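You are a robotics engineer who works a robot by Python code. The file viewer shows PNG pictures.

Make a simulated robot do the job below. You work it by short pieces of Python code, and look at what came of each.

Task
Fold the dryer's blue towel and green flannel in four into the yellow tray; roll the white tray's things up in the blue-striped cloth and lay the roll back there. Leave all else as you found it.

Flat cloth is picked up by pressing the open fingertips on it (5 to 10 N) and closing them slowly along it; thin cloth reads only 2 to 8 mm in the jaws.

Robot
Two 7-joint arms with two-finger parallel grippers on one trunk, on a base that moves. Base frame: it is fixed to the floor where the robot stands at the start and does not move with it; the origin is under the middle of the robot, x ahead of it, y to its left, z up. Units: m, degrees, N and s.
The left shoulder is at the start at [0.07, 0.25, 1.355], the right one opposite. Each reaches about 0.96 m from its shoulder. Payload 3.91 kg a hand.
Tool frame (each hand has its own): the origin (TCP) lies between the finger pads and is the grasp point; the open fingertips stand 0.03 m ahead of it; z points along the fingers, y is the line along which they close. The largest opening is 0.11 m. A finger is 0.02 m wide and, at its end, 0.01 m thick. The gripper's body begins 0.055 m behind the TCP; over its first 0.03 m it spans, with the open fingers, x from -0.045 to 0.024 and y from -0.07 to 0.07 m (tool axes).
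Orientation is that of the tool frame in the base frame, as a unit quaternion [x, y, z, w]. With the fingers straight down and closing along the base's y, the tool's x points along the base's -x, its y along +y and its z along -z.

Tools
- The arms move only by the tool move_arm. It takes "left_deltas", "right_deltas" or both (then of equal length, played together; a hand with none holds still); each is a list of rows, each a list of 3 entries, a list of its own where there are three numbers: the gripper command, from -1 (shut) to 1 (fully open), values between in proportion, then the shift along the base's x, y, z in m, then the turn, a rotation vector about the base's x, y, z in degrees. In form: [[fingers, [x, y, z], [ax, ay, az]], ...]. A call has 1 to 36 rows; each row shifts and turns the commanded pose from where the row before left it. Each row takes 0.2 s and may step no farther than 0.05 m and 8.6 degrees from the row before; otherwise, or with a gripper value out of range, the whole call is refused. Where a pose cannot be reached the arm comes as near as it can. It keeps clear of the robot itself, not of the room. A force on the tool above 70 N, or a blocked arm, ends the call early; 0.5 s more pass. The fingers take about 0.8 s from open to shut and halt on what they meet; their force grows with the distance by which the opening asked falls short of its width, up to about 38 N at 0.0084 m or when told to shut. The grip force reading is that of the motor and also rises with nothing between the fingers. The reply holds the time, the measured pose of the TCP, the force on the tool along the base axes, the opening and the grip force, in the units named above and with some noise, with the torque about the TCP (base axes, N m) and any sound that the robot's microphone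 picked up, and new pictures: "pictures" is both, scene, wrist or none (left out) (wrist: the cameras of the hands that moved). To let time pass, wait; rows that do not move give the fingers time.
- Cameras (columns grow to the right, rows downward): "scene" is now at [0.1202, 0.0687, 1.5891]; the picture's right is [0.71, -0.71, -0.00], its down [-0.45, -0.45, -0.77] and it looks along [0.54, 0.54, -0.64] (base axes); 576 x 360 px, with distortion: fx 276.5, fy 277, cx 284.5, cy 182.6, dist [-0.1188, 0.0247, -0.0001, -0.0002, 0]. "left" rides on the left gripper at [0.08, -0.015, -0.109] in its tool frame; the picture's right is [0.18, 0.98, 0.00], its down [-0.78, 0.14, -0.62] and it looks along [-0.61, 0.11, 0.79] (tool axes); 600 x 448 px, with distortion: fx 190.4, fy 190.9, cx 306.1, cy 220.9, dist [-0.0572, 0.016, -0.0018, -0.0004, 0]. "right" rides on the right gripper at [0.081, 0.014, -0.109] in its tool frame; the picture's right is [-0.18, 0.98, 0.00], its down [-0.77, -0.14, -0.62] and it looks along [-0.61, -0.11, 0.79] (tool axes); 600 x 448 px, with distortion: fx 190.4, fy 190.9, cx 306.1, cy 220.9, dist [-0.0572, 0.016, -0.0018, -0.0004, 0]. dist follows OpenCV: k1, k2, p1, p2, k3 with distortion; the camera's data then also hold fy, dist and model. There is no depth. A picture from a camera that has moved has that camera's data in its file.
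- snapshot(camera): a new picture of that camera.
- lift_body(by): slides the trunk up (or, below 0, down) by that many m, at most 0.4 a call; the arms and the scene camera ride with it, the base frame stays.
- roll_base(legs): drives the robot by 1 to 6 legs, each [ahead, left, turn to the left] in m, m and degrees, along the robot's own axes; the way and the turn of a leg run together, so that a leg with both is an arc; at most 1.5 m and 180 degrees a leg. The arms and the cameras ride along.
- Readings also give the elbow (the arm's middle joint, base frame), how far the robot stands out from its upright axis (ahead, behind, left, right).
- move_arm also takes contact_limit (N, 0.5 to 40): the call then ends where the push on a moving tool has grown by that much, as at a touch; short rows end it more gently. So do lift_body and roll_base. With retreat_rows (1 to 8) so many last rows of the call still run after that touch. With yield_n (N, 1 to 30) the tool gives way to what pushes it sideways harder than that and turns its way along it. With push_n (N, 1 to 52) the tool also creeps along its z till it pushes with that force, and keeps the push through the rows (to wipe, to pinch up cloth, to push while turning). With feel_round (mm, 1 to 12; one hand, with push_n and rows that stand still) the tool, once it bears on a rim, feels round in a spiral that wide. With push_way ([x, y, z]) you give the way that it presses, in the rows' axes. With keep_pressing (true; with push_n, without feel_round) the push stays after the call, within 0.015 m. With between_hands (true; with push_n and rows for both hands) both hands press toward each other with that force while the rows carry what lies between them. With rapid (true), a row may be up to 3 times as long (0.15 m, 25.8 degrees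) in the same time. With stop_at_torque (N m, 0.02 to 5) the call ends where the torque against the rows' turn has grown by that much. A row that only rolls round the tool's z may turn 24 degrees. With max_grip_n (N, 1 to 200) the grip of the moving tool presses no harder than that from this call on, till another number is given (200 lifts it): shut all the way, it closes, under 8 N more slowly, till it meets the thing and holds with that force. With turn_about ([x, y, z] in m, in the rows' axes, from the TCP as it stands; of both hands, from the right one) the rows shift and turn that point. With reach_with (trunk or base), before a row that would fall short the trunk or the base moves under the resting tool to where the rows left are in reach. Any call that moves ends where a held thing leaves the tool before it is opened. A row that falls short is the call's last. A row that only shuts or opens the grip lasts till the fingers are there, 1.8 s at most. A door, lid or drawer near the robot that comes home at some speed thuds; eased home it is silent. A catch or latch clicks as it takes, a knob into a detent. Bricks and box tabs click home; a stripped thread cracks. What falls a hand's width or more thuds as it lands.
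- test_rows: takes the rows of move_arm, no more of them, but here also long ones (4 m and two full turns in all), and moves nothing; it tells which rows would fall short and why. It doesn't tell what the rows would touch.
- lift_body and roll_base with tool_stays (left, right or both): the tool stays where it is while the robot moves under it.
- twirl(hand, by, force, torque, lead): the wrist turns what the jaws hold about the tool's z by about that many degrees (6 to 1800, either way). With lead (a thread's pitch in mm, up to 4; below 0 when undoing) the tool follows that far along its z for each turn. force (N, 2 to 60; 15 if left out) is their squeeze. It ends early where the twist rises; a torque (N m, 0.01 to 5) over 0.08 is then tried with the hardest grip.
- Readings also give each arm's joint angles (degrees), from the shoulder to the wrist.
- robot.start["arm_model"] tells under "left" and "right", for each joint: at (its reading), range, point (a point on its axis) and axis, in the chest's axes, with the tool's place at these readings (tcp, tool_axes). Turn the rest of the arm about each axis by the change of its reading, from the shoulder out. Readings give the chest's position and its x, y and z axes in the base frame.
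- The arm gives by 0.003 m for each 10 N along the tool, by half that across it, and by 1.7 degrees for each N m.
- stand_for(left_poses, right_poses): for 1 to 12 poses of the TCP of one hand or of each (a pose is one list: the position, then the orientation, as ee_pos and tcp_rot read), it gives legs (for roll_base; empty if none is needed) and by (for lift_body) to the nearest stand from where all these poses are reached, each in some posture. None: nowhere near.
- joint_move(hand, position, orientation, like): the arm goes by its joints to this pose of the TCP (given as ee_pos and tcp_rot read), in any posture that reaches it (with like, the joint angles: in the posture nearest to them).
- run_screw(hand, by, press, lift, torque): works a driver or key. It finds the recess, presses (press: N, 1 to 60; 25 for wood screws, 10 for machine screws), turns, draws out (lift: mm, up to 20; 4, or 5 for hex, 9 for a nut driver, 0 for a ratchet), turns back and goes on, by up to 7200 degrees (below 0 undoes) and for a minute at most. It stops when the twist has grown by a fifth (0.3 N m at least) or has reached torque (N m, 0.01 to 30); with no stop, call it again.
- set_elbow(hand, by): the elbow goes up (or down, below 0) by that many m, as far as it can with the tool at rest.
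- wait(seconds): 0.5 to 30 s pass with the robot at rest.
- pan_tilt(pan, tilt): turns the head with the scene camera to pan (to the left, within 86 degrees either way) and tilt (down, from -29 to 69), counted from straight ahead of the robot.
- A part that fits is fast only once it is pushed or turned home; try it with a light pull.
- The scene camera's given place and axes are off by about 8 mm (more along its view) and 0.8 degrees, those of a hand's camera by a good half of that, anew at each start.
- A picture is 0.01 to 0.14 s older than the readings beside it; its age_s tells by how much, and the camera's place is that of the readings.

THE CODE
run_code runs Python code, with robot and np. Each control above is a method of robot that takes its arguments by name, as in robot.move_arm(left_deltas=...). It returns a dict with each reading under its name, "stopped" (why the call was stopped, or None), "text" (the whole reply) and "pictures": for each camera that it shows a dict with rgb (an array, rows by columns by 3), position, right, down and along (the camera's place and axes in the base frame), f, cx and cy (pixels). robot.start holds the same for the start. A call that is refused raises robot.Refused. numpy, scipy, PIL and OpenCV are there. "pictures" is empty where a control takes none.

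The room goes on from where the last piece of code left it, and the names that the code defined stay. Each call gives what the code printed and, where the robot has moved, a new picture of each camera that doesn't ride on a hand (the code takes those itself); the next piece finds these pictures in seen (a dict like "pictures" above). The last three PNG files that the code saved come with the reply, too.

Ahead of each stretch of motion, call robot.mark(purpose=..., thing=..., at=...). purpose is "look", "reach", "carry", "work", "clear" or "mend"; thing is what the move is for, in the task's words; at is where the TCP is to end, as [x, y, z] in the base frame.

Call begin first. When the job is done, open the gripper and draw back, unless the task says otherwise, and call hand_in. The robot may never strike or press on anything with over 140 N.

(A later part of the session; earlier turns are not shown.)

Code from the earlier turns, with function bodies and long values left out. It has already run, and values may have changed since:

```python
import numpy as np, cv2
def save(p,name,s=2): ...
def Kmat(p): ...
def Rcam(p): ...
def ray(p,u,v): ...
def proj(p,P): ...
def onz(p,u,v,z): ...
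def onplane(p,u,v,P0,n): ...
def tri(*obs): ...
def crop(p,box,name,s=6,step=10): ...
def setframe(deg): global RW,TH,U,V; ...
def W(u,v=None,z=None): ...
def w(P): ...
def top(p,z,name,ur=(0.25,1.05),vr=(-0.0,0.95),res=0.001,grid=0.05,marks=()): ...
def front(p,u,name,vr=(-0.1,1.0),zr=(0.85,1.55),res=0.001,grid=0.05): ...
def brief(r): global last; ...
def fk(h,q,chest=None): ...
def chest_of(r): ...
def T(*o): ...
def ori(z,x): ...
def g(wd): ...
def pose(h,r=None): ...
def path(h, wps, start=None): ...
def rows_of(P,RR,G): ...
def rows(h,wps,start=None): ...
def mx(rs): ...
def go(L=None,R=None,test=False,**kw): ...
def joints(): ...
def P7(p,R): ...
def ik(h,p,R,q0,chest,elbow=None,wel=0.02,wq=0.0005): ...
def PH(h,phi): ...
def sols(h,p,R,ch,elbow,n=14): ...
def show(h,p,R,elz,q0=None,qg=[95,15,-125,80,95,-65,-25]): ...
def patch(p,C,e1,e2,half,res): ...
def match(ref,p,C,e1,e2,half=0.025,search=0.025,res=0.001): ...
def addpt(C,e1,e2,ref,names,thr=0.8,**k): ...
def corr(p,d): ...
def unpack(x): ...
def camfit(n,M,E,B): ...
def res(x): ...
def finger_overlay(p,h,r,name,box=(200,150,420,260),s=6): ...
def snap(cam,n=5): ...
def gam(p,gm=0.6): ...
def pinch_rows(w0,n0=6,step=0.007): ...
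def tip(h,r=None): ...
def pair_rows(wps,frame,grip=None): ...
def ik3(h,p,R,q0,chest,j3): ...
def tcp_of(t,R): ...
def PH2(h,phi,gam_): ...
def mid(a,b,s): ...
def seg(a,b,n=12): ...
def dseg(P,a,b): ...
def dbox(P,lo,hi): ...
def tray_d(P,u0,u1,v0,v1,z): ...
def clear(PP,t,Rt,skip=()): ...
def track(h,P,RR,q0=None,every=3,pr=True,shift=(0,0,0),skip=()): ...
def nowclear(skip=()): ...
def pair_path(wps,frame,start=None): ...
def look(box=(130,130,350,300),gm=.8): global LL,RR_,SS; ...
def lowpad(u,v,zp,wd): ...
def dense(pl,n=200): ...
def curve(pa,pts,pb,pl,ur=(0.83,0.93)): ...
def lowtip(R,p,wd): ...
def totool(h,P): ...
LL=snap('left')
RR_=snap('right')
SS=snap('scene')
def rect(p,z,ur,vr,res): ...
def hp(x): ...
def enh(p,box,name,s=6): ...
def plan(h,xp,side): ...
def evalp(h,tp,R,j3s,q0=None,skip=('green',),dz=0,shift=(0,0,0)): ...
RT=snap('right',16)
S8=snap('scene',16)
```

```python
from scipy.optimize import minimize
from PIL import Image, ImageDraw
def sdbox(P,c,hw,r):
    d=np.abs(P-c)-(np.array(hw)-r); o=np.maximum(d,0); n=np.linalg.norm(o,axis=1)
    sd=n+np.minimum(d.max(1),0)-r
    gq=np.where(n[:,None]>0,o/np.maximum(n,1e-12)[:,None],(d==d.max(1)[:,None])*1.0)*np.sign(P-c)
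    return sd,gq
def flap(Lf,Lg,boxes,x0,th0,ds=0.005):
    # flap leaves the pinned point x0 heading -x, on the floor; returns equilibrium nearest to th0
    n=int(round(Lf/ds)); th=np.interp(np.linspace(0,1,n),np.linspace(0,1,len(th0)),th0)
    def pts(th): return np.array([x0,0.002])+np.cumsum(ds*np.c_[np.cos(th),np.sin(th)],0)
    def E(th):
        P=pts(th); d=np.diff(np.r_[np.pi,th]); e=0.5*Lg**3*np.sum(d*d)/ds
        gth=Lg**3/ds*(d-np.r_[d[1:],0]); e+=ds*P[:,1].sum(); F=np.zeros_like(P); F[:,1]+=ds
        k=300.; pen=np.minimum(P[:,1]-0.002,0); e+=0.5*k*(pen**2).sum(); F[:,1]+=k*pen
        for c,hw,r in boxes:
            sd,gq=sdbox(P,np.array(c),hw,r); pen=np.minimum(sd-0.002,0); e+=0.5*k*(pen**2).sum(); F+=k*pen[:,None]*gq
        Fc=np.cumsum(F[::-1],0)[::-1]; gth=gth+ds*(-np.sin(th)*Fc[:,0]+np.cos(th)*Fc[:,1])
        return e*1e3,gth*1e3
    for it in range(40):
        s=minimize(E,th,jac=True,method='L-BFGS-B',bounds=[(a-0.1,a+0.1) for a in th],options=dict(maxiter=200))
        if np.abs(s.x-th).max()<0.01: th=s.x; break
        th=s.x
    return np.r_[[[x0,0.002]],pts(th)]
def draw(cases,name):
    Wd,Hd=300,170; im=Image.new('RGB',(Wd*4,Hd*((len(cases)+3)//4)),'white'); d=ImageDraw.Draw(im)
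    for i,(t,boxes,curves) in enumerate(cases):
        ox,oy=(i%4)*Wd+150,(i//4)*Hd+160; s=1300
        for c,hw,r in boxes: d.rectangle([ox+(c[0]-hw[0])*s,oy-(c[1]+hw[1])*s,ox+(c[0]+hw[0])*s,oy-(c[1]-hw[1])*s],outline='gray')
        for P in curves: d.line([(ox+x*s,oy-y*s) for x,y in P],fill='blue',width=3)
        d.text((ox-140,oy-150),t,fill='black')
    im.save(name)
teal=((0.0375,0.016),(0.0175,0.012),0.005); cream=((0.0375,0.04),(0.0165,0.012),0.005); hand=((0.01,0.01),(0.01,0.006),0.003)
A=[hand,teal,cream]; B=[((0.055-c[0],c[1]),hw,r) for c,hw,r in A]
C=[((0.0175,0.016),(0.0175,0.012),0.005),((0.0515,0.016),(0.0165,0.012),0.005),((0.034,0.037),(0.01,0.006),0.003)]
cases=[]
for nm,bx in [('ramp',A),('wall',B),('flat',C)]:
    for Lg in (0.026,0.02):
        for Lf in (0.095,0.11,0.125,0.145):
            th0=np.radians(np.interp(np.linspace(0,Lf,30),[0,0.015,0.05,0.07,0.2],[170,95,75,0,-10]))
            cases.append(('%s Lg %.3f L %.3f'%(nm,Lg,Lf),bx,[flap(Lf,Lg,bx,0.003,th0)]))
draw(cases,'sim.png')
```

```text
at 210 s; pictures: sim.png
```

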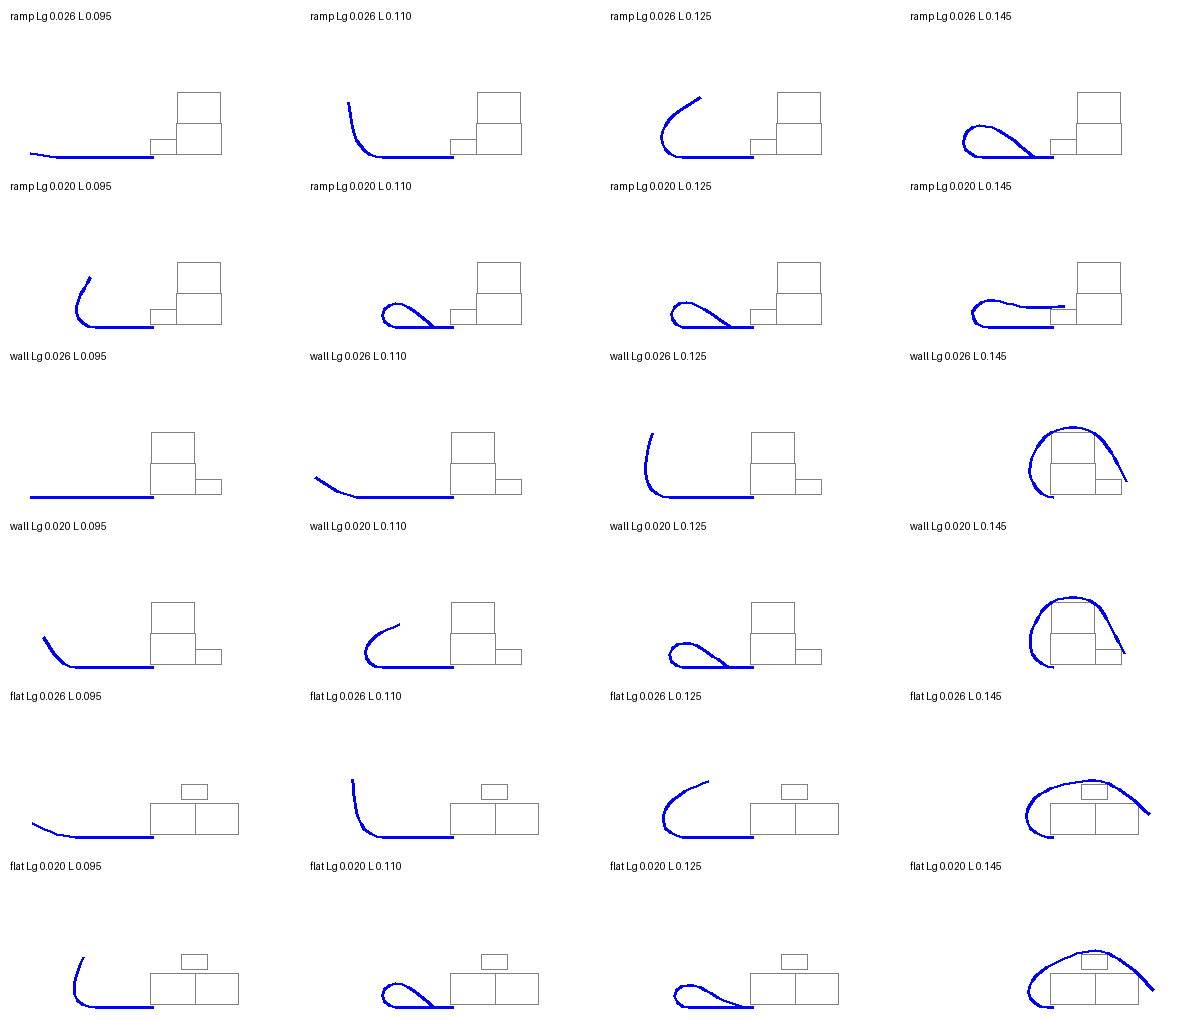

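```python
import time
from scipy.linalg import cho_factor, cho_solve
class Sim2:
    def __init__(s,X,boxes,Lg=0.026,mu=dict(),rho=0.07,ds=0.005):
        s.N=len(X); s.ds=ds; s.nb=len(boxes); s.rc=0.002
        s.mu=dict(ct=0.5,cb=0.7,cc=0.8,pc=1.3,bb=0.4,pt=0.6); s.mu.update(mu)
        s.hw=np.array([b[1] for b in boxes]+[(0.04,0.005)]*2); s.r=np.array([b[2] for b in boxes]+[0.002]*2)
        s.q=np.r_[np.ravel(X),np.ravel([[b[0][0],b[0][1],0] for b in boxes]),0.05]; s.n=len(s.q); s.v=np.zeros(s.n)
        m=[rho*ds]*(2*s.N)
        for b in boxes: m+=[b[3],b[3],b[3]*(b[1][0]**2+b[1][1]**2)/3]
        s.M=np.array(m+[0.5]); s.fg=np.zeros(s.n); s.fg[1:2*s.N:2]=-9.8*rho*ds
        for i,b in enumerate(boxes): s.fg[2*s.N+3*i+1]=-9.8*b[3]
        D=np.zeros((s.N-2,s.N)); i=np.arange(s.N-2); D[i,i]=1; D[i,i+1]=-2; D[i,i+2]=1
        s.Kb=np.zeros((s.n,s.n)); s.Kb[:2*s.N,:2*s.N]=np.kron(D.T@D,np.eye(2))*rho*9.8*Lg**3/ds**3
        s.hand=np.array([0,0.3,-np.pi/2]); s.k=4000.; s.ks=8000.; s.att=[]; s.at=0.05; s.fr=None; s.sc=np.ones(s.n); s.sc[2*s.N+2:-1:3]=0.02
        I,J=np.meshgrid(np.arange(s.N),np.arange(s.N-1),indexing='ij'); s.far=(J-I>1)|(I-J>2); s.log=[]
    def bodies(s,q,hand):
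        B=q[2*s.N:-1].reshape(-1,3); z=np.array([np.cos(hand[2]),np.sin(hand[2])]); y=np.array([-z[1],z[0]])
        F=[np.r_[hand[:2]-0.04*z+sg*y*(q[-1]+0.005),hand[2]] for sg in (1,-1)]
        return np.vstack([B,F]),y
    def contacts(s,q,hand):
        N=s.N; X=q[:2*N].reshape(-1,2); B,y=s.bodies(q,hand); c,sn=np.cos(B[:,2]),np.sin(B[:,2])
        cs=np.array([[1,1],[1,-1],[-1,1],[-1,-1]]); lc=cs[None]*(s.hw-s.r[:,None])[:,None]
        C=np.stack([c[:,None]*lc[...,0]-sn[:,None]*lc[...,1],sn[:,None]*lc[...,0]+c[:,None]*lc[...,1]],-1)+B[:,None,:2]
        P=np.vstack([X,C.reshape(-1,2)]); rp=np.r_[np.full(N,s.rc),np.repeat(s.r,4)]; own=np.r_[np.full(N,-1),np.repeat(np.arange(len(B)),4)]
        out=[]
        gp=P[:,1]-rp; i=np.where(gp<0)[0]; out.append((i,np.full(len(i),-2),np.zeros(len(i)),gp[i],np.tile([0,1.],(len(i),1))))
        d=P[:,None]-B[None,:,:2]; l=np.stack([c*d[...,0]+sn*d[...,1],-sn*d[...,0]+c*d[...,1]],-1)
        e=np.abs(l)-(s.hw-s.r[:,None]); o=np.maximum(e,0); nn=np.hypot(o[...,0],o[...,1]); gp=nn+np.minimum(e.max(-1),0)-s.r-rp[:,None]
        i,b=np.where((gp<0)&(own[:,None]!=np.arange(len(B)))&~((own[:,None]>=s.nb)&(np.arange(len(B))>=s.nb)))
        gl=np.where(nn[i,b,None]>0,o[i,b]/np.maximum(nn[i,b,None],1e-12),e[i,b]==e[i,b].max(-1)[:,None])*np.sign(l[i,b])
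        out.append((i,b,np.zeros(len(i)),gp[i,b],np.c_[c[b]*gl[:,0]-sn[b]*gl[:,1],sn[b]*gl[:,0]+c[b]*gl[:,1]]))
        E=X[1:]-X[:-1]; d=P[:,None]-X[None,:-1]; t=np.clip((d*E).sum(-1)/(E*E).sum(-1),0,1); d=d-t[...,None]*E; nn=np.hypot(d[...,0],d[...,1])
        gp=nn-rp[:,None]-s.rc; gp[:N][~s.far]=1; j=gp.argmin(1); i=np.where(gp[np.arange(len(P)),j]<0)[0]; j=j[i]
        out.append((i,100+j,t[i,j],gp[i,j],d[i,j]/np.maximum(nn[i,j,None],1e-9)))
        i,b,t,gp,n=[np.concatenate(x) for x in zip(*out)]
        return i,b,t,gp,n,P[i]-n*rp[i,None],own[i],B,y
    def jac(s,ct,dirs):
        i,b,t,gp,n,pc,ow,B,y=ct; J=np.zeros((len(i),s.n)); K=np.zeros((len(i),3)); a=np.arange(len(i))
        m=ow<0; J[a[m],2*i[m]]+=dirs[m,0]; J[a[m],2*i[m]+1]+=dirs[m,1]
        for bb,sg in ((ow,1),(b,-1)):
            m=(bb>=0)&(bb<s.nb); k=2*s.N+3*bb[m]; r=pc[m]-B[bb[m],:2]
            J[a[m],k]+=sg*dirs[m,0]; J[a[m],k+1]+=sg*dirs[m,1]; J[a[m],k+2]+=sg*(r[:,0]*dirs[m,1]-r[:,1]*dirs[m,0])
            m=(bb>=s.nb)&(bb<100); J[a[m],-1]+=sg*np.where(bb[m]==s.nb,1,-1)*(dirs[m]@y); r=pc[m]-s.hand[:2]
            K[m]+=sg*np.c_[dirs[m],r[:,0]*dirs[m,1]-r[:,1]*dirs[m,0]]
        m=b>=100; j=b[m]-100
        for dj,wt in ((0,1-t[m]),(1,t[m])):
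            J[a[m],2*(j+dj)]-=wt*dirs[m,0]; J[a[m],2*(j+dj)+1]-=wt*dirs[m,1]
        return J,K
    def lag(s):
        ct=s.contacts(s.q,s.hand); i,b,t,gp,n,pc,ow,B,y=ct
        ty=lambda x:np.where(x==-2,3,np.where((x==-1)|(x>=100),0,np.where(x<s.nb,1,2))); m=s.mu
        MU=np.array([[m['cc'],m['cb'],m['pc'],m['ct']],[m['cb'],m['bb'],1.0,0.4],[m['pc'],1.0,0,m['pt']]])
        T_,K=s.jac(ct,np.c_[-n[:,1],n[:,0]]); s.fr=(T_,K,MU[ty(ow),ty(b)]*(-gp*s.k))
    def step(s,hand,a,dt=0.03,Fm=10,iters=30):
        s.lag(); T_,K,ml=s.fr; uk=K@(hand-s.hand); s.hand=np.array(hand,float); q0=s.q; N=s.N; eps=1e-5
        at=np.clip(a,q0[-1]-Fm*2/9000,q0[-1]+0.003); qt=q0+0.7*s.v*dt; Md=s.M/dt**2
        z=np.array([np.cos(hand[2]),np.sin(hand[2])]); yy=np.array([-z[1],z[0]])
        def en(q):
            ct=s.contacts(q,s.hand); X=q[:2*N].reshape(-1,2); E=X[1:]-X[:-1]; L=np.hypot(E[:,0],E[:,1]); u=T_@(q-q0)+uk; au=np.abs(u)
            e=0.5*(Md*(q-qt)**2).sum()-s.fg@q+0.5*q@s.Kb@q+0.5*s.ks*((L-s.ds)**2).sum()+0.5*s.k*(ct[3]**2).sum()+(ml*np.where(au>eps,au-eps/2,u*u/2/eps)).sum()+4500*(q[-1]-at)**2
            for k,l in s.att: e+=0.5*300*((X[k]-hand[:2]-l[0]*z-l[1]*yy)**2).sum()
            return e,ct,E,L,u
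        q=qt.copy(); d=q-q0; mxd=np.abs(d*s.sc).max(); q=q0+d*min(1,0.001/max(mxd,1e-9)); cur=en(q)
        for it in range(iters):
            e,ct,E,L,u=cur; J,_=s.jac(ct,ct[4]); wf=ml/np.maximum(np.abs(u),eps)
            gr=Md*(q-qt)-s.fg+s.Kb@q+s.k*J.T@ct[3]+T_.T@(wf*u); gr[-1]+=9000*(q[-1]-at)
            H=np.diag(Md)+s.Kb+s.k*J.T@J+(T_.T*(wf*np.where(np.abs(u)>eps,0.3,1)))@T_; H[-1,-1]+=9000
            nE=E/L[:,None]; f=s.ks*(L-s.ds); G=np.zeros((N,2)); G[1:]+=f[:,None]*nE; G[:-1]-=f[:,None]*nE; gr[:2*N]+=G.ravel()
            nn=nE[:,:,None]*nE[:,None]; Hb=s.ks*nn+(np.maximum(f,0)/L)[:,None,None]*(np.eye(2)-nn); a_=np.arange(N-1); H4=np.zeros((N,N,2,2))
            H4[a_,a_]+=Hb; H4[a_+1,a_+1]+=Hb; H4[a_,a_+1]-=Hb; H4[a_+1,a_]-=Hb; H[:2*N,:2*N]+=H4.transpose(0,2,1,3).reshape(2*N,2*N)
            for k,l in s.att:
                gr[2*k:2*k+2]+=300*(q[2*k:2*k+2]-hand[:2]-l[0]*z-l[1]*yy); H[2*k,2*k]+=300; H[2*k+1,2*k+1]+=300
            d=-cho_solve(cho_factor(H,check_finite=False),gr,check_finite=False); mxd=np.abs(d*s.sc).max()
            if mxd<4e-6: break
            al=min(1,0.001/mxd)
            for ls in range(7):
                new=en(q+al*d)
                if new[0]<=e: break
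                al*=0.35
            q=q+al*d; cur=new
        s.v=(q-q0)/dt; s.q=q
    def move(s,x,zz,ph,wd,Fm=10,n=None):
        h0=s.hand.copy(); h1=np.array([x,zz,np.radians(ph)]); a0=s.q[-1]
        n=n or int(max(np.hypot(*(h1-h0)[:2])/0.0012,abs(h1[2]-h0[2])/0.025,abs(wd/2-a0)/0.001*(abs(wd/2-s.at)>1e-6),4))
        at0=s.at
        for k in range(1,n+1): s.step(h0+(h1-h0)*k/n,at0+(wd/2-at0)*k/n,Fm=Fm)
        s.at=wd/2
    def jump(s,x,zz,ph,wd): s.hand=np.array([x,zz,np.radians(ph)]); s.q[-1]=s.at=wd/2
    def rest(s,n=15,Fm=10):
        for k in range(n): s.step(s.hand,s.at,Fm=Fm)
    def turns(s):
        X=s.q[:2*s.N].reshape(-1,2); c=s.q[2*s.N:-1].reshape(-1,3)[:,:2].mean(0); a=np.unwrap(np.arctan2(*(X-c).T[::-1])); b=np.unwrap(np.arctan2(*np.diff(X,axis=0).T[::-1]))
        return abs(a[-1]-a[0])/2/np.pi,abs(b[-1]-b[0])/2/np.pi
    def shot(s,t=''): s.log.append((t+' w%.2f t%.2f'%s.turns(),s.q[:2*s.N].reshape(-1,2).copy(),s.bodies(s.q,s.hand)[0],s.hw))
def film(logs,name='sim.png',cols=5,x0=0.0):
    Wd,Hd,sc=300,170,1050; im=Image.new('RGB',(Wd*cols,Hd*((len(logs)+cols-1)//cols)),'white'); d=ImageDraw.Draw(im)
    for i,(t,X,B,hw) in enumerate(logs):
        ox,oy=(i%cols)*Wd+150-x0*sc,(i//cols)*Hd+160
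        for k,b in enumerate(B):
            if b[1]>0.2: continue
            c,sn=np.cos(b[2]),np.sin(b[2]); pts=[(b[0]+c*u*hw[k,0]-sn*v*hw[k,1],b[1]+sn*u*hw[k,0]+c*v*hw[k,1]) for u,v in ((1,1),(1,-1),(-1,-1),(-1,1))]
            d.polygon([(ox+x*sc,oy-y*sc) for x,y in pts],outline='red' if k>=len(B)-2 else 'gray')
        d.line([(ox+x*sc,oy-y*sc) for x,y in X],fill='blue',width=2); d.ellipse([ox+X[0,0]*sc-3,oy-X[0,1]*sc-3,ox+X[0,0]*sc+3,oy-X[0,1]*sc+3],fill='green')
        d.text(((i%cols)*Wd+5,oy-155),t,fill='black')
    im.save(name)
def setup(Lf,arr,L=0.305,**kw):
    X=np.c_[np.arange(int(round(L/0.005))+1)*0.005-Lf,np.full(int(round(L/0.005))+1,0.002)]
    te=lambda x,z:((x,z),(0.0175,0.012),0.005,0.08); cr=lambda x,z:((x,z),(0.0165,0.0115),0.005,0.07); ha=lambda x,z:((x,z),(0.01,0.006),0.003,0.04)
    bx={'ramp':[ha(0.01,0.01),te(0.0385,0.016),cr(0.0385,0.0395)],'wall':[te(0.0175,0.016),cr(0.0175,0.0395),ha(0.046,0.01)],'flat':[te(0.0175,0.016),cr(0.052,0.0155),ha(0.034,0.034)]}[arr]
    s=Sim2(X,bx,**kw); s.rest(3); return s
def flapover(s,k,pts,ph0=-90):
    X=s.q[:2*s.N].reshape(-1,2); s.jump(X[k,0],0.2+0.002,ph0,0.1); s.att=[(k,(0.2,0))]
    for x,z in pts: s.move(x,z+0.2,ph0,0.1)
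t0=time.time(); s=setup(0.125,'ramp'); s.shot('start')
flapover(s,0,[(-0.11,0.03),(-0.06,0.075),(0.0,0.085),(0.05,0.075),(0.075,0.055)]); s.shot('held'); s.att=[]; s.rest(25); s.shot('free')
print(time.time()-t0); film(s.log)
```

```text
0.8452706336975098
at 210 s; pictures: sim.png
```

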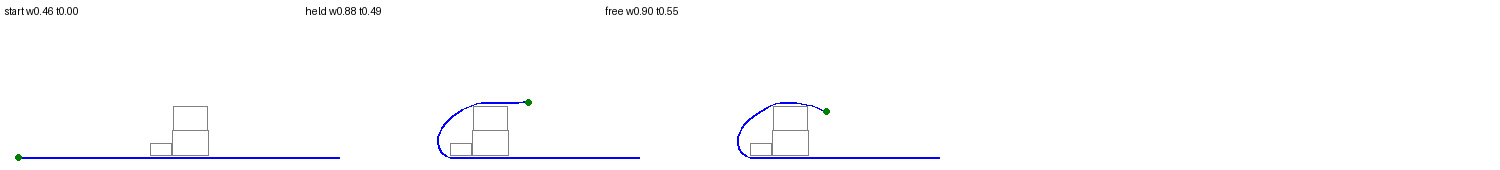

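```python
logs=[]; t0=time.time()
for arr,Lf,mu in [('ramp',0.10,{}),('ramp',0.11,{}),('ramp',0.12,{}),('wall',0.11,{}),('flat',0.11,{}),('ramp',0.11,dict(cb=0.35,cc=0.5,ct=0.35)),('ramp',0.12,dict(cb=0.35,cc=0.5,ct=0.35))]:
    s=setup(Lf,arr,mu=mu); ex={'ramp':Lf-0.053,'wall':Lf-0.064,'flat':Lf-0.042}[arr]; ez=0.054 if arr!='flat' else 0.042
    flapover(s,0,[(-Lf+0.012,0.03),(-0.05,0.07),(0.0,0.075),(ex-0.015,ez+0.015),(ex,ez)]); s.att=[]; s.rest(30); s.shot('%s %.3f free'%(arr,Lf))
    wb=0.056 if arr!='flat' else 0.068; Lo=0.305-Lf-wb
    flapover(s,s.N-1,[(wb+Lo-0.015,0.04),(wb+0.6*Lo,0.72*Lo)]); s.shot('rise')
    for x,z in [(wb+0.005,Lo-0.012),(wb-0.05,Lo-0.035)]: s.move(x,z+0.2,-90,0.1)
    s.shot('over'); s.move(wb-(Lo-0.067 if arr!='flat' else Lo-0.045),0.055+0.2,-90,0.1); s.shot('held'); s.att=[]; s.rest(30); s.shot('free'); logs+=s.log
print(time.time()-t0); film(logs,x0=0.04)
```

```text
14.178093910217285
at 210 s; pictures: sim.png
```

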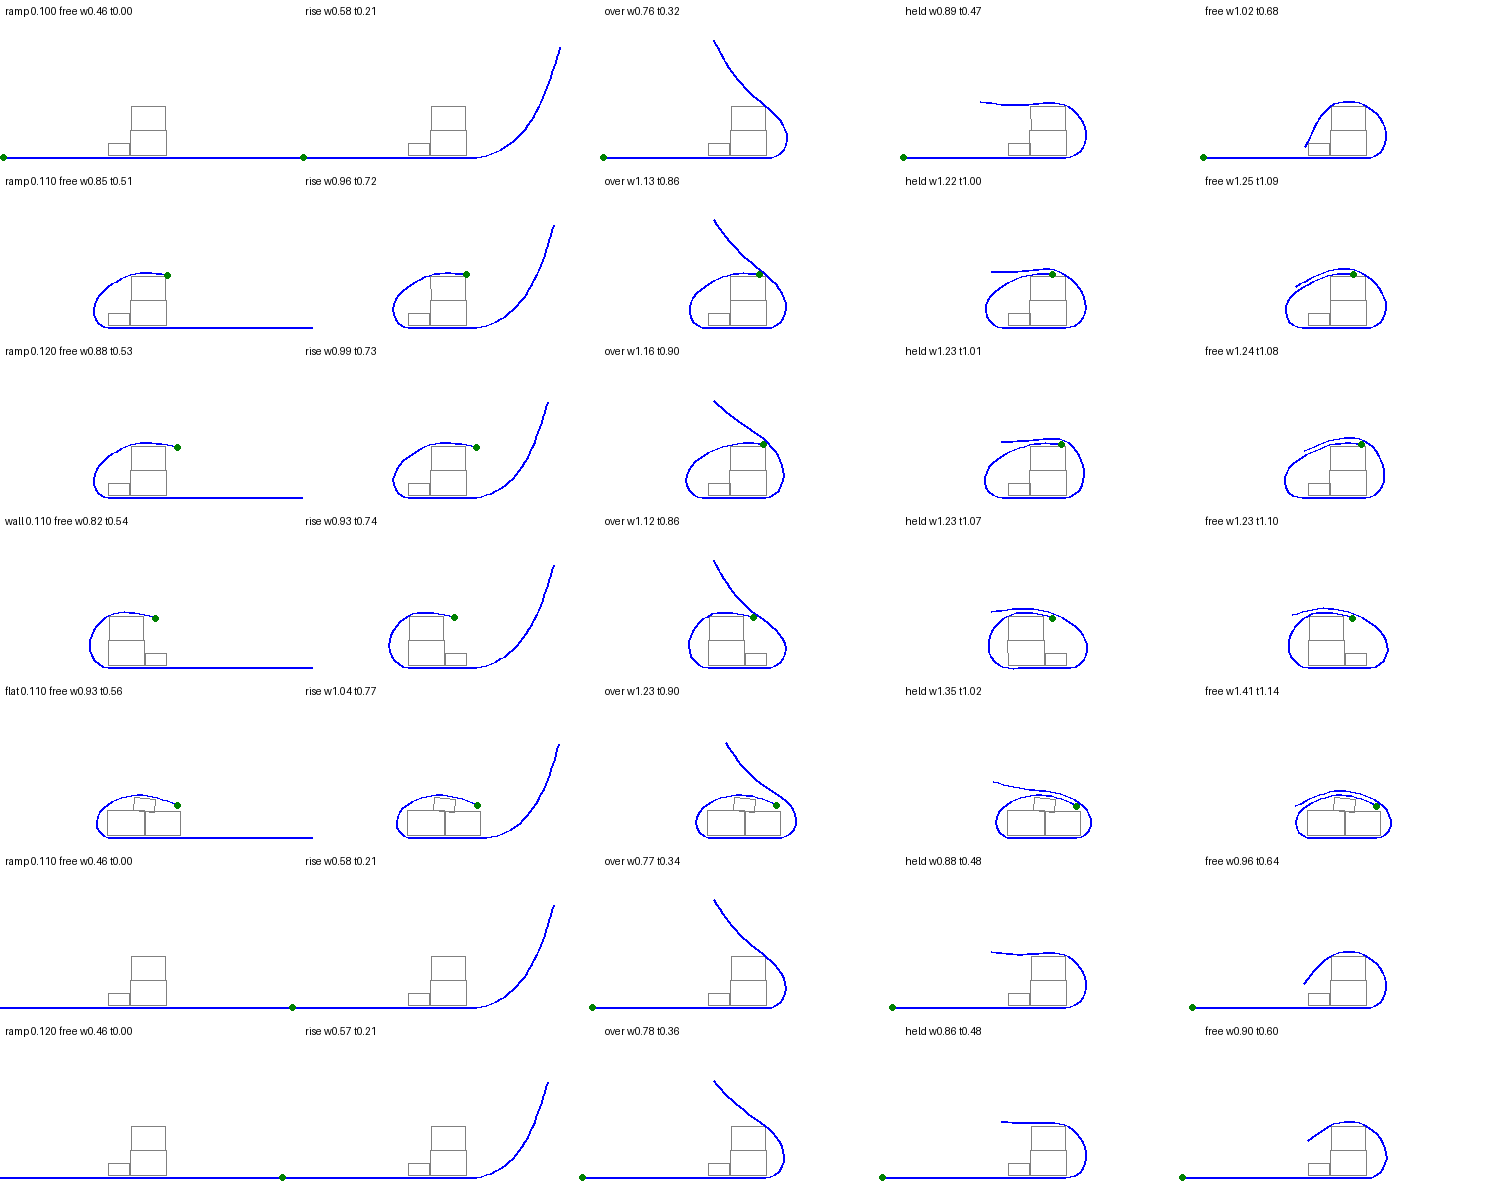

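```python
def rotabout(s,pv,deg,wd=None,Fm=10,dx=0,dz=0):
    n=int(abs(deg)/1.2)+1; h0=s.hand.copy(); at0=s.at
    for k in range(1,n+1):
        a=-np.radians(deg)*k/n; c,sn=np.cos(a),np.sin(a); r=h0[:2]-pv
        s.step(np.r_[pv[0]+c*r[0]-sn*r[1]+dx*k/n,pv[1]+sn*r[0]+c*r[1]+dz*k/n,h0[2]+a],at0 if wd is None else at0+(wd/2-at0)*k/n,Fm=Fm)
    if wd is not None: s.at=wd/2
def ext(s):
    B=s.bodies(s.q,s.hand)[0][:s.nb]; e=np.abs(np.cos(B[:,2]))*s.hw[:s.nb,0]+np.abs(np.sin(B[:,2]))*s.hw[:s.nb,1]; f=np.abs(np.sin(B[:,2]))*s.hw[:s.nb,0]+np.abs(np.cos(B[:,2]))*s.hw[:s.nb,1]
    return (B[:,0]-e).min(),(B[:,0]+e).max(),(B[:,1]+f).max()
def first(arr,Lf,**kw):
    s=setup(Lf,arr,**kw); ex={'ramp':Lf-0.053,'wall':Lf-0.064,'flat':Lf-0.042}[arr]; ez=0.054 if arr!='flat' else 0.042
    flapover(s,0,[(-Lf+0.012,0.04),(-0.06,0.09),(0.0,0.1),(ex-0.02,ez+0.025),(ex,ez)]); s.att=[]; s.rest(30); s.shot('%s %.3f'%(arr,Lf)); return s
def grasp(s,zt=0.012,ph=-90,off=0.0,Fm=10):
    a,b,h=ext(s); c=(a+b)/2+off; z=np.array([np.cos(np.radians(ph)),np.sin(np.radians(ph))])
    s.jump(c-z[0]*0.07,zt-z[1]*0.07,ph,0.11); s.move(c,zt,ph,0.11); s.move(c,zt,ph,0.02,Fm=Fm); s.rest(4,Fm=Fm)
def release(s,dw=0.02,back=0.07,lift=0.0):
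    h=s.hand.copy(); z=np.array([np.cos(h[2]),np.sin(h[2])]); y=np.array([-z[1],z[0]]); up=y if y[1]>0 else -y; w0=2*s.q[-1]; s.at=s.q[-1]
    p=h[:2]+up*dw/2; s.move(*p,np.degrees(h[2]),w0+dw); p=p-z*back+[0,lift]; s.move(*p,np.degrees(h[2]),w0+dw); s.jump(0,0.3,-90,0.1); s.rest(20)
logs=[]; t0=time.time()
for arr,Lf,ang,mu in [('ramp',0.145,70,{}),('ramp',0.155,70,{}),('wall',0.15,70,{}),('flat',0.14,70,{}),('ramp',0.15,70,dict(cb=0.35,cc=0.5,ct=0.35)),('ramp',0.15,55,{})]:
    s=first(arr,Lf,mu=mu); grasp(s); s.shot('grip'); a,b,h=ext(s)
    rotabout(s,np.array([b+0.016,0.008]),ang,dx=-0.012); s.shot('turned'); release(s); s.shot('free')
    grasp(s); s.shot('grip2'); logs+=s.log
print(time.time()-t0); film(logs,x0=0.06)
```

```text
45.89681625366211
at 210 s; pictures: sim.png
```

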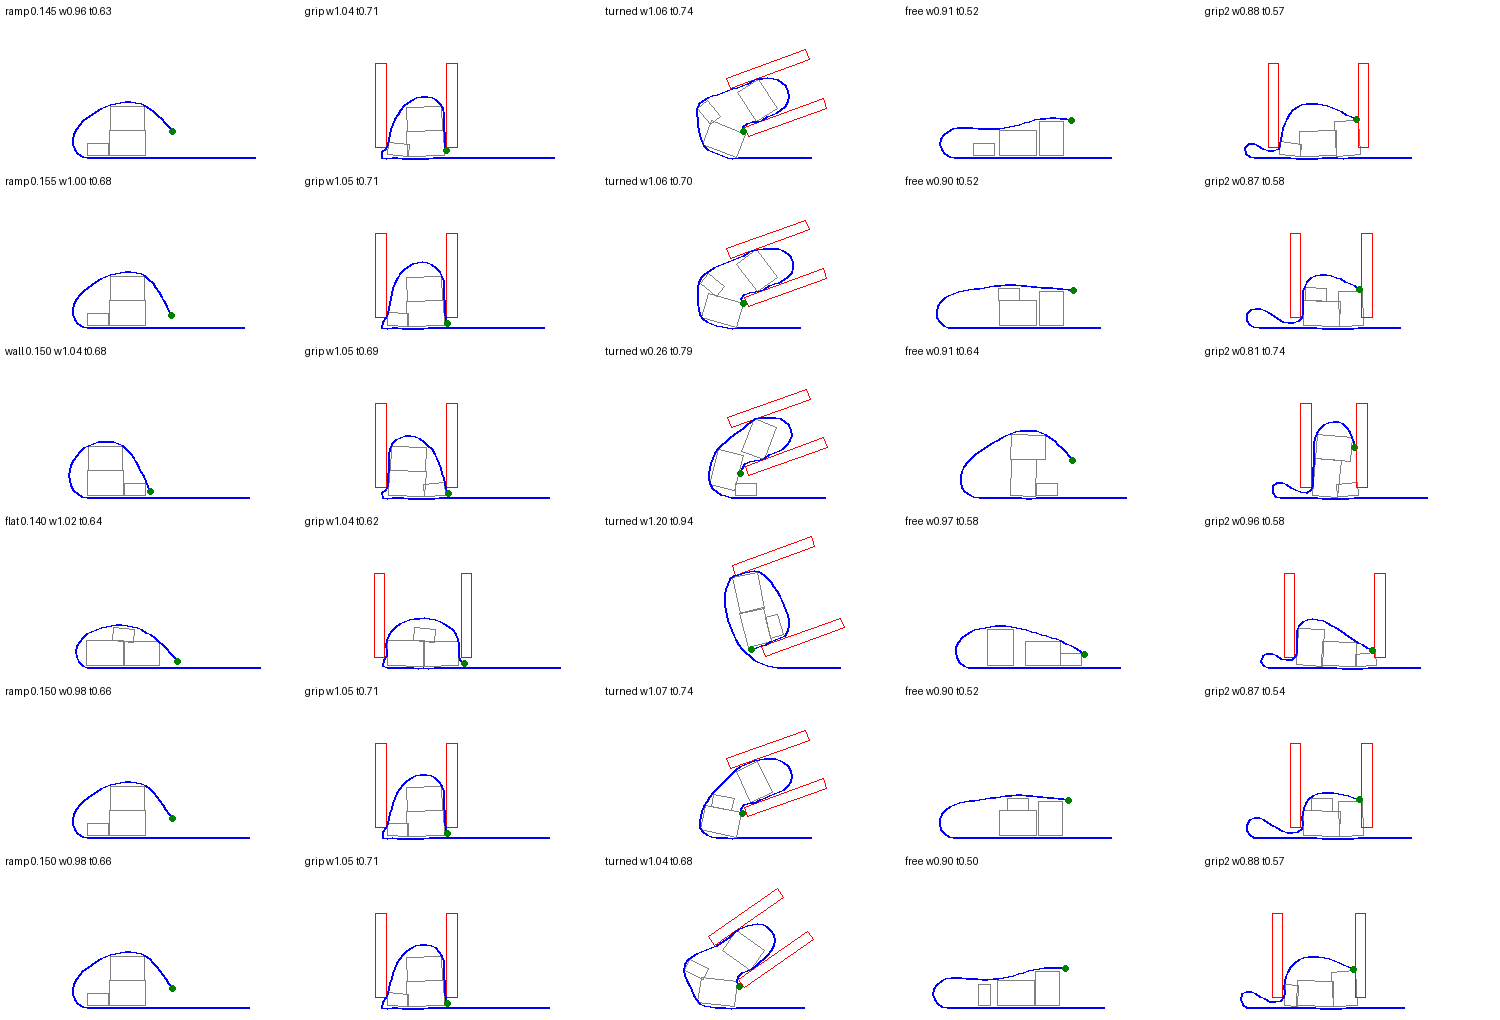

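```python
print('BR',T((RT,201,183),(S8,324,89.3)),'BL',T((RT,243,236),(S8,252.5,89.5)))
for nm,a,b in [('s2',(209,192),(311.5,89)),('s3',(218,203),(299.7,90.5)),('s4',(226,212),(287.7,90)),('s5',(232,222),(276,90)),('s6',(237,230),(264.3,89.3))]:
    print(nm,T((RT,*a),(S8,*b)))
for toeL,toeR in [(0,0),(-10,10),(-20,20)]:
    print('--- toe',toeL,toeR)
    RL=PH2('left',35,toeL); RRr=PH2('right',35,toeR)
    R0l=pose('left')[1]; R0r=pose('right')[1]
    wl=[(tcp_of((0.715,0.56,1.02),mid(R0l,RL,0.35)),mid(R0l,RL,0.35),g(0.045),7),(tcp_of((0.77,0.50,1.07),mid(R0l,RL,0.8)),mid(R0l,RL,0.8),g(0.05),8),(tcp_of((0.825,0.49,1.095),RL),RL,g(0.05),6),(tcp_of((0.875,0.49,1.125),RL),RL,g(0.05),3)]
    wr=[(tcp_of((0.66,0.26,1.04),mid(R0r,RRr,0.35)),mid(R0r,RRr,0.35),g(0.045),7),(tcp_of((0.76,0.33,1.075),mid(R0r,RRr,0.8)),mid(R0r,RRr,0.8),g(0.05),8),(tcp_of((0.825,0.345,1.095),RRr),RRr,g(0.05),6),(tcp_of((0.875,0.345,1.125),RRr),RRr,g(0.05),3)]
    track('left',*path('left',wl)[:2],skip=('green','striped'),every=4); track('right',*path('right',wr)[:2],skip=('green','striped'),every=4)
```

```text
BR (array([0.8736, 0.3094, 1.1135]), [0.0073, 0.0073]) BL (array([0.872 , 0.5111, 1.1135]), [0.0058, 0.0058])
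s2 (array([0.8809, 0.3428, 1.1117]), [0.0051, 0.0051])
s3 (array([0.8759, 0.3763, 1.11  ]), [0.0043, 0.0043])
s4 (array([0.8775, 0.4111, 1.1094]), [0.0054, 0.0054])
s5 (array([0.8719, 0.4443, 1.1124]), [0.0053, 0.0053])
s6 (array([0.8707, 0.4773, 1.1152]), [0.0053, 0.0053])
--- toe 0 0
left 4 [  97   36 -120  108   33  -60    9] 0.000 el [0.43 0.9  1.32] [(0.067, 'fore', 'spray'), (0.1, 'body', 'yellow')]
left 8 [  91   32 -119  110    7  -73   23] 0.000 el [0.45 0.87 1.28] [(0.052, 'fore', 'spray'), (0.073, 'upper', 'spray')]
left 12 [  86   24 -121  102  -15  -83   31] 0.000 el [0.47 0.82 1.25] [(0.038, 'fore', 'spray'), (0.038, 'upper', 'spray')]
left 16 [  82   17 -124   88  -31  -90   39] 0.000 el [0.48 0.78 1.22] [(0.034, 'upper', 'spray'), (0.039, 'fore', 'spray')]
left 20 [  80   12 -125   72  -39  -92   46] 0.000 el [0.48 0.74 1.21] [(0.044, 'fore', 'yellow'), (0.047, 'neck', 'yellow')]
left 24 [  80    8 -124   58  -39  -85   51] 0.000 el [0.49 0.71 1.21] [(0.057, 'fore', 'yellow'), (0.06, 'neck', 'yellow')]
  worst (0.032, 'upper', 'spray')
right 4 [  5  24 -18 126   3 -50 -63] 0.000 el [0.14 0.02 0.92] [(0.124, 'body', 'white'), (0.131, 'body', 'dryer')]
right 8 [  6  13 -19 118 -13 -35 -62] 0.000 el [0.15 0.1  0.9 ] [(0.099, 'body', 'white'), (0.109, 'fore', 'dryer')]
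right 12 [  8  -5 -13 104 -31 -13 -63] 0.000 el [0.17 0.22 0.9 ] [(0.071, 'fore', 'dryer'), (0.085, 'body', 'white')]
right 16 [ 15 -22   2  87 -38  13 -73] 0.000 el [0.2  0.33 0.93] [(0.057, 'fore', 'dryer'), (0.07, 'fore', 'white')]
right 20 [ 24 -23   7  72 -24  28 -90] 0.000 el [0.26 0.33 0.96] [(0.053, 'fore', 'white'), (0.055, 'fore', 'dryer')]
right 24 [ 36 -22  11  59 -22  32 -93] 0.000 el [0.32 0.32 1.  ] [(0.075, 'fore', 'white'), (0.084, 'neck', 'white')]
  worst (0.052, 'fore', 'white')
--- toe -10 10
left 4 [  97   35 -120  108   33  -62   11] 0.000 el [0.43 0.89 1.32] [(0.071, 'fore', 'spray'), (0.1, 'body', 'yellow')]
left 8 [  92   29 -120  109   10  -77   26] 0.000 el [0.45 0.85 1.29] [(0.06, 'fore', 'spray'), (0.075, 'upper', 'spray')]
left 12 [  87   20 -122  100   -9  -90   34] 0.000 el [0.48 0.8  1.26] [(0.051, 'upper', 'spray'), (0.056, 'fore', 'spray')]
left 16 [  83   13 -125   85  -22  -98   41] 0.000 el [0.48 0.75 1.23] [(0.061, 'upper', 'spray'), (0.066, 'fore', 'spray')]
left 20 [  80    7 -127   68  -28  -99   46] 0.000 el [0.49 0.7  1.21] [(0.054, 'cam', 'yellow'), (0.07, 'fore', 'yellow')]
left 24 [  80    2 -126   54  -28  -90   50] 0.000 el [0.49 0.68 1.21] [(0.082, 'cam', 'yellow'), (0.082, 'fore', 'yellow')]
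  worst (0.051, 'upper', 'spray')
right 4 [  5  25 -18 125   6 -49 -64] 0.000 el [0.14 0.01 0.93] [(0.123, 'body', 'white'), (0.131, 'body', 'dryer')]
right 8 [  7  16 -19 117  -6 -34 -65] 0.000 el [0.15 0.07 0.91] [(0.099, 'body', 'white'), (0.11, 'fore', 'dryer')]
right 12 [ 10   3 -16 104 -19 -13 -68] 0.000 el [0.18 0.16 0.9 ] [(0.069, 'fore', 'dryer'), (0.086, 'body', 'white')]
right 16 [ 16  -8  -9  89 -25   9 -74] 0.000 el [0.22 0.24 0.91] [(0.044, 'fore', 'dryer'), (0.065, 'fore', 'white')]
right 20 [ 24 -13  -2  74 -25  24 -80] 0.000 el [0.26 0.27 0.94] [(0.04, 'fore', 'white'), (0.042, 'fore', 'dryer')]
right 24 [ 35 -13   1  61 -24  29 -82] 0.000 el [0.33 0.27 0.98] [(0.061, 'fore', 'white'), (0.072, 'fore', 'dryer')]
  worst (0.038, 'fore', 'white')
--- toe -20 20
left 4 [  97   34 -120  108   34  -64   13] 0.000 el [0.44 0.89 1.32] [(0.075, 'fore', 'spray'), (0.1, 'body', 'yellow')]
left 8 [  92   27 -120  108   14  -81   28] 0.000 el [0.46 0.84 1.29] [(0.07, 'fore', 'spray'), (0.077, 'upper', 'spray')]
left 12 [  88   16 -123   98   -2  -96   37] 0.000 el [0.48 0.77 1.26] [(0.067, 'upper', 'spray'), (0.072, 'fore', 'spray')]
left 16 [  84    8 -126   81  -13 -104   43] 0.000 el [0.49 0.71 1.23] [(0.072, 'cam', 'yellow'), (0.089, 'upper', 'spray')]
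left 20 [  80    1 -127   63  -18 -105   48] 0.000 el [0.49 0.67 1.21] [(0.057, 'cam', 'yellow'), (0.083, 'fore', 'dryer')]
left 24 [  80   -3 -127   47  -18  -95   50] 0.000 el [0.48 0.64 1.2 ] [(0.084, 'cam', 'yellow'), (0.108, 'fore', 'dryer')]
  worst (0.056, 'cam', 'yellow')
right 4 [  6  27 -18 125   9 -48 -65] 0.000 el [0.14 0.   0.93] [(0.122, 'body', 'white'), (0.132, 'body', 'dryer')]
right 8 [  8  21 -20 117   0 -32 -68] 0.000 el [0.16 0.05 0.92] [(0.1, 'body', 'white'), (0.112, 'fore', 'dryer')]
right 12 [ 13  11 -20 104  -8 -12 -71] 0.000 el [0.19 0.11 0.91] [(0.071, 'fore', 'dryer'), (0.086, 'body', 'white')]
right 16 [ 19   4 -18  89 -12   8 -76] 0.000 el [0.24 0.15 0.91] [(0.045, 'fore', 'dryer'), (0.067, 'fore', 'white')]
right 20 [ 26   0 -15  75 -13  22 -79] 0.000 el [0.28 0.18 0.94] [(0.041, 'fore', 'dryer'), (0.043, 'fore', 'white')]
right 24 [ 37  -1 -15  61 -13  27 -79] 0.000 el [0.34 0.19 0.98] [(0.064, 'fore', 'white'), (0.071, 'fore', 'dryer')]
  worst (0.039, 'fore', 'white')
at 210 s; pictures: none, as the robot has not moved
```

```python
RL=PH2('left',35,-15); RRr=PH2('right',35,12)
R0l=pose('left')[1]; R0r=pose('right')[1]
wl=[(tcp_of((0.72,0.56,1.03),mid(R0l,RL,0.35)),mid(R0l,RL,0.35),g(0.042),7),(tcp_of((0.78,0.50,1.085),mid(R0l,RL,0.8)),mid(R0l,RL,0.8),g(0.045),8),(tcp_of((0.845,0.487,1.108),RL),RL,g(0.045),6)]
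wr=[(tcp_of((0.67,0.26,1.05),mid(R0r,RRr,0.35)),mid(R0r,RRr,0.35),g(0.042),7),(tcp_of((0.77,0.325,1.09),mid(R0r,RRr,0.8)),mid(R0r,RRr,0.8),g(0.045),8),(tcp_of((0.845,0.342,1.108),RRr),RRr,g(0.045),6)]
track('left',*path('left',wl)[:2],skip=('green',),every=7); track('right',*path('right',wr)[:2],skip=('green',),every=7)
Lr=rows('left',wl); Rr_=rows('right',wr)
go(Lr,Rr_,test=True)
robot.mark(purpose='reach',thing='blue-striped cloth',at=list(W(*wl[-1][0])))
r=go(Lr[:11],Rr_[:11]); joints(); nowclear(('green',))
```

```text
left 7 [  94   30 -120  109   18  -74   23] 0.000 el [0.45 0.86 1.31] [(0.075, 'fore', 'spray'), (0.092, 'upper', 'spray')]
left 14 [  87   14 -124   91  -11  -97   39] 0.000 el [0.49 0.76 1.25] [(0.072, 'upper', 'spray'), (0.077, 'fore', 'spray')]
left 21 [  80    1 -127   57  -23  -98   49] 0.000 el [0.49 0.67 1.2 ] [(0.066, 'cam', 'yellow'), (0.085, 'body', 'striped')]
  worst (0.066, 'cam', 'yellow')
right 7 [  9  20 -20 119  -1 -39 -65] 0.000 el [0.17 0.05 0.92] [(0.111, 'body', 'white'), (0.12, 'fore', 'dryer')]
right 14 [ 15   0 -14  96 -20  -3 -71] 0.000 el [0.21 0.18 0.91] [(0.057, 'fore', 'dryer'), (0.094, 'body', 'white')]
right 21 [ 30 -10  -3  67 -22  27 -81] 0.000 el [0.3  0.25 0.96] [(0.046, 'fore', 'white'), (0.053, 'fore', 'dryer')]
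  worst (0.046, 'fore', 'dryer')
[(np.float64(0.0151), np.float64(5.5), 21), (np.float64(0.0163), np.float64(3.68), 21)]
every row is in reach
t=213.6 stopped=None
 left room [0.7138 0.5193 1.0628] F [ 0.6 -0.   0.2] w=0.0443 g=0.1
 right room [0.691  0.2886 1.0676] F [-0.4 -0.5  0. ] w=0.0427 g=0.1
left [90.8, 20.6, -122.2, 103.1, 0.3, -89.6, 33.7] elbow [0.4752 0.803  1.282 ]
right [11.7, 10.1, -19.0, 108.3, -13.7, -20.5, -65.8] elbow [0.1863 0.1164 0.904 ]
chest [0.026  0.4322 1.2868]
left [(0.073, 'upper', 'spray'), (0.076, 'fore', 'spray'), (0.086, 'body', 'yellow')]
right [(0.084, 'fore', 'dryer'), (0.106, 'body', 'white'), (0.131, 'neck', 'white')]
at 214 s; pictures: scene
```

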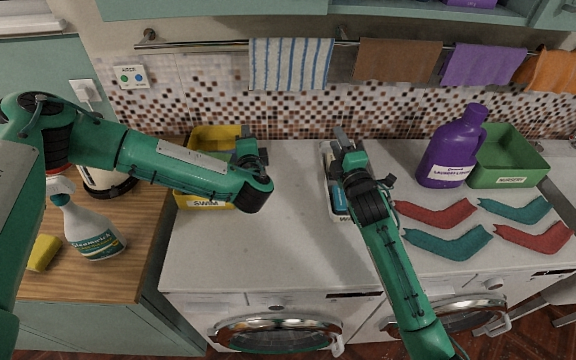

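```python
r=go(Lr[11:],Rr_[11:]); joints(); nowclear(('green',)); print(tip('left'),tip('right'))
look((225,20,365,130))
```

```text
t=216.2 stopped=None
 left room [0.8217 0.479  1.0918] F [0.5 0.5 0. ] w=0.0443 g=0.1
 right room [0.8205 0.3353 1.0916] F [-0.7 -0.7  0. ] w=0.0456 g=0.0
left [77.7, 2.9, -121.0, 58.1, -29.6, -97.5, 45.9] elbow [0.4829 0.6809 1.191 ]
right [29.0, -11.0, -2.3, 68.7, -25.1, 27.4, -78.6] elbow [0.2978 0.2567 0.9531]
chest [0.0266 0.4322 1.2861]
left [(0.069, 'cam', 'yellow'), (0.085, 'body', 'striped'), (0.086, 'fore', 'yellow')]
right [(0.047, 'fore', 'white'), (0.052, 'fore', 'dryer'), (0.059, 'neck', 'white')]
[0.8454 0.4867 1.1084] [0.8445 0.3417 1.1084]
at 216 s; pictures: scene, l.png, r.png, s.png
```

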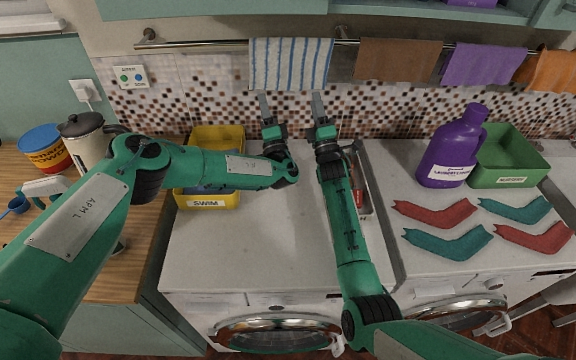

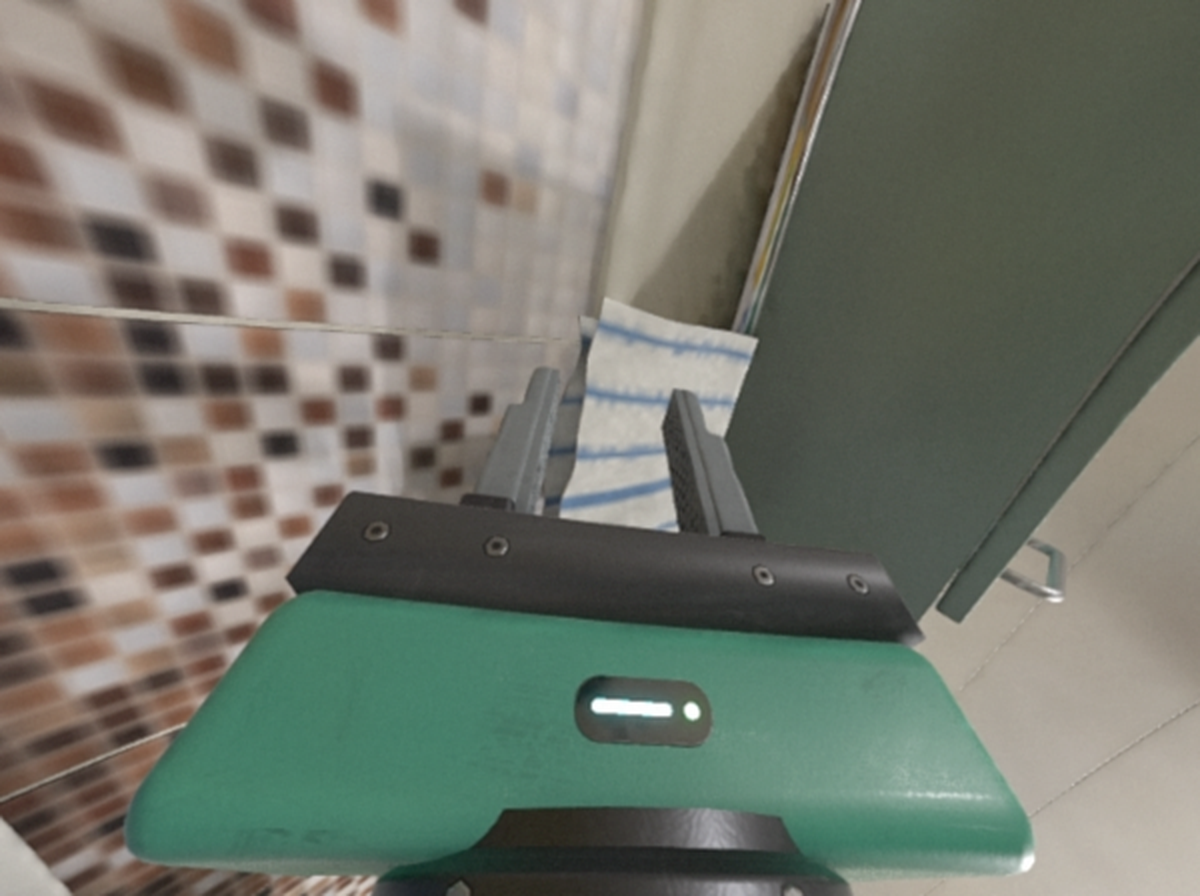

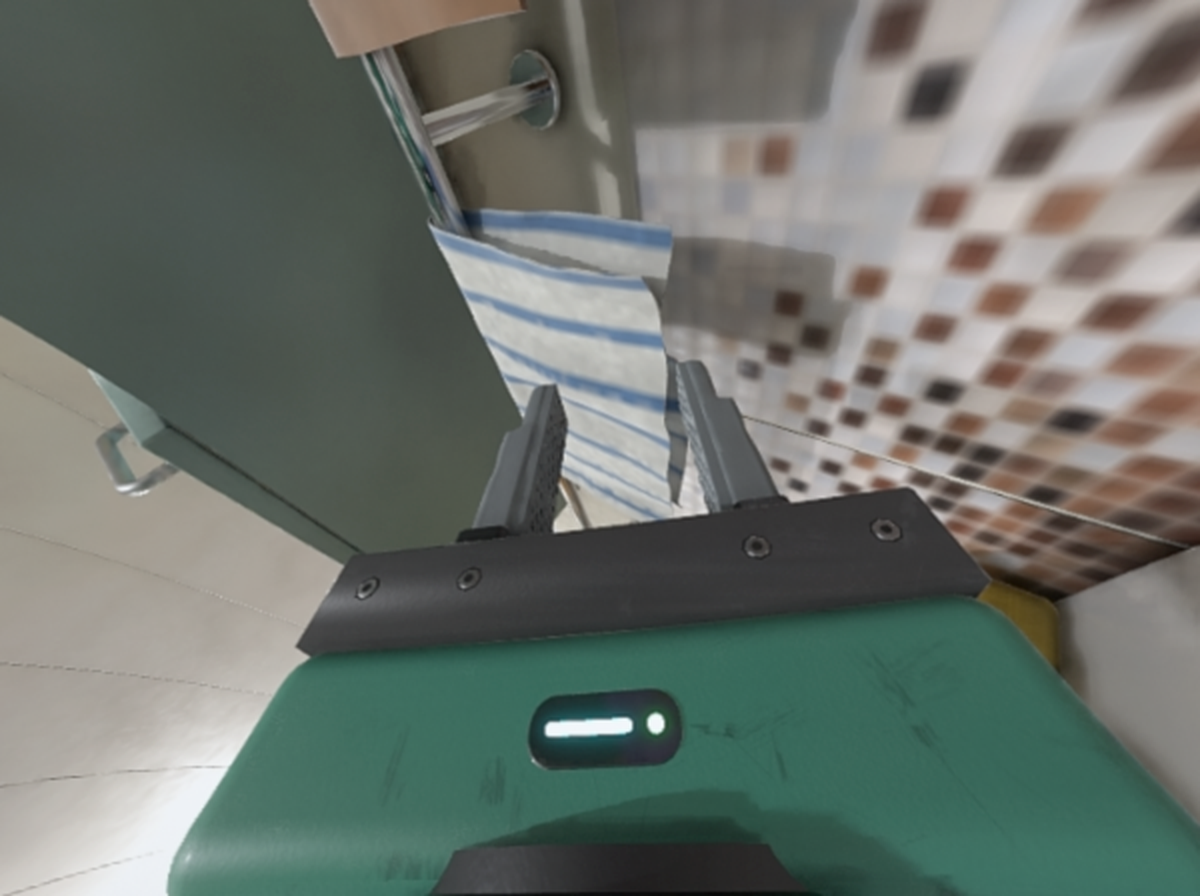

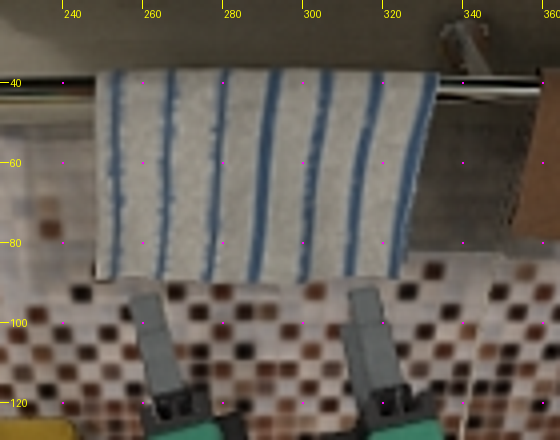

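```python
LL=snap('left',12); RR_=snap('right',12); SS=snap('scene',12)
crop(LL,(260,140,390,275),'l.png',8,10)
crop(RR_,(205,95,365,270),'r.png',6,10)
crop(gam(SS,0.8),(240,28,345,110),'s.png',10,5)
```

```text
at 216 s; pictures: l.png, r.png, s.png
```

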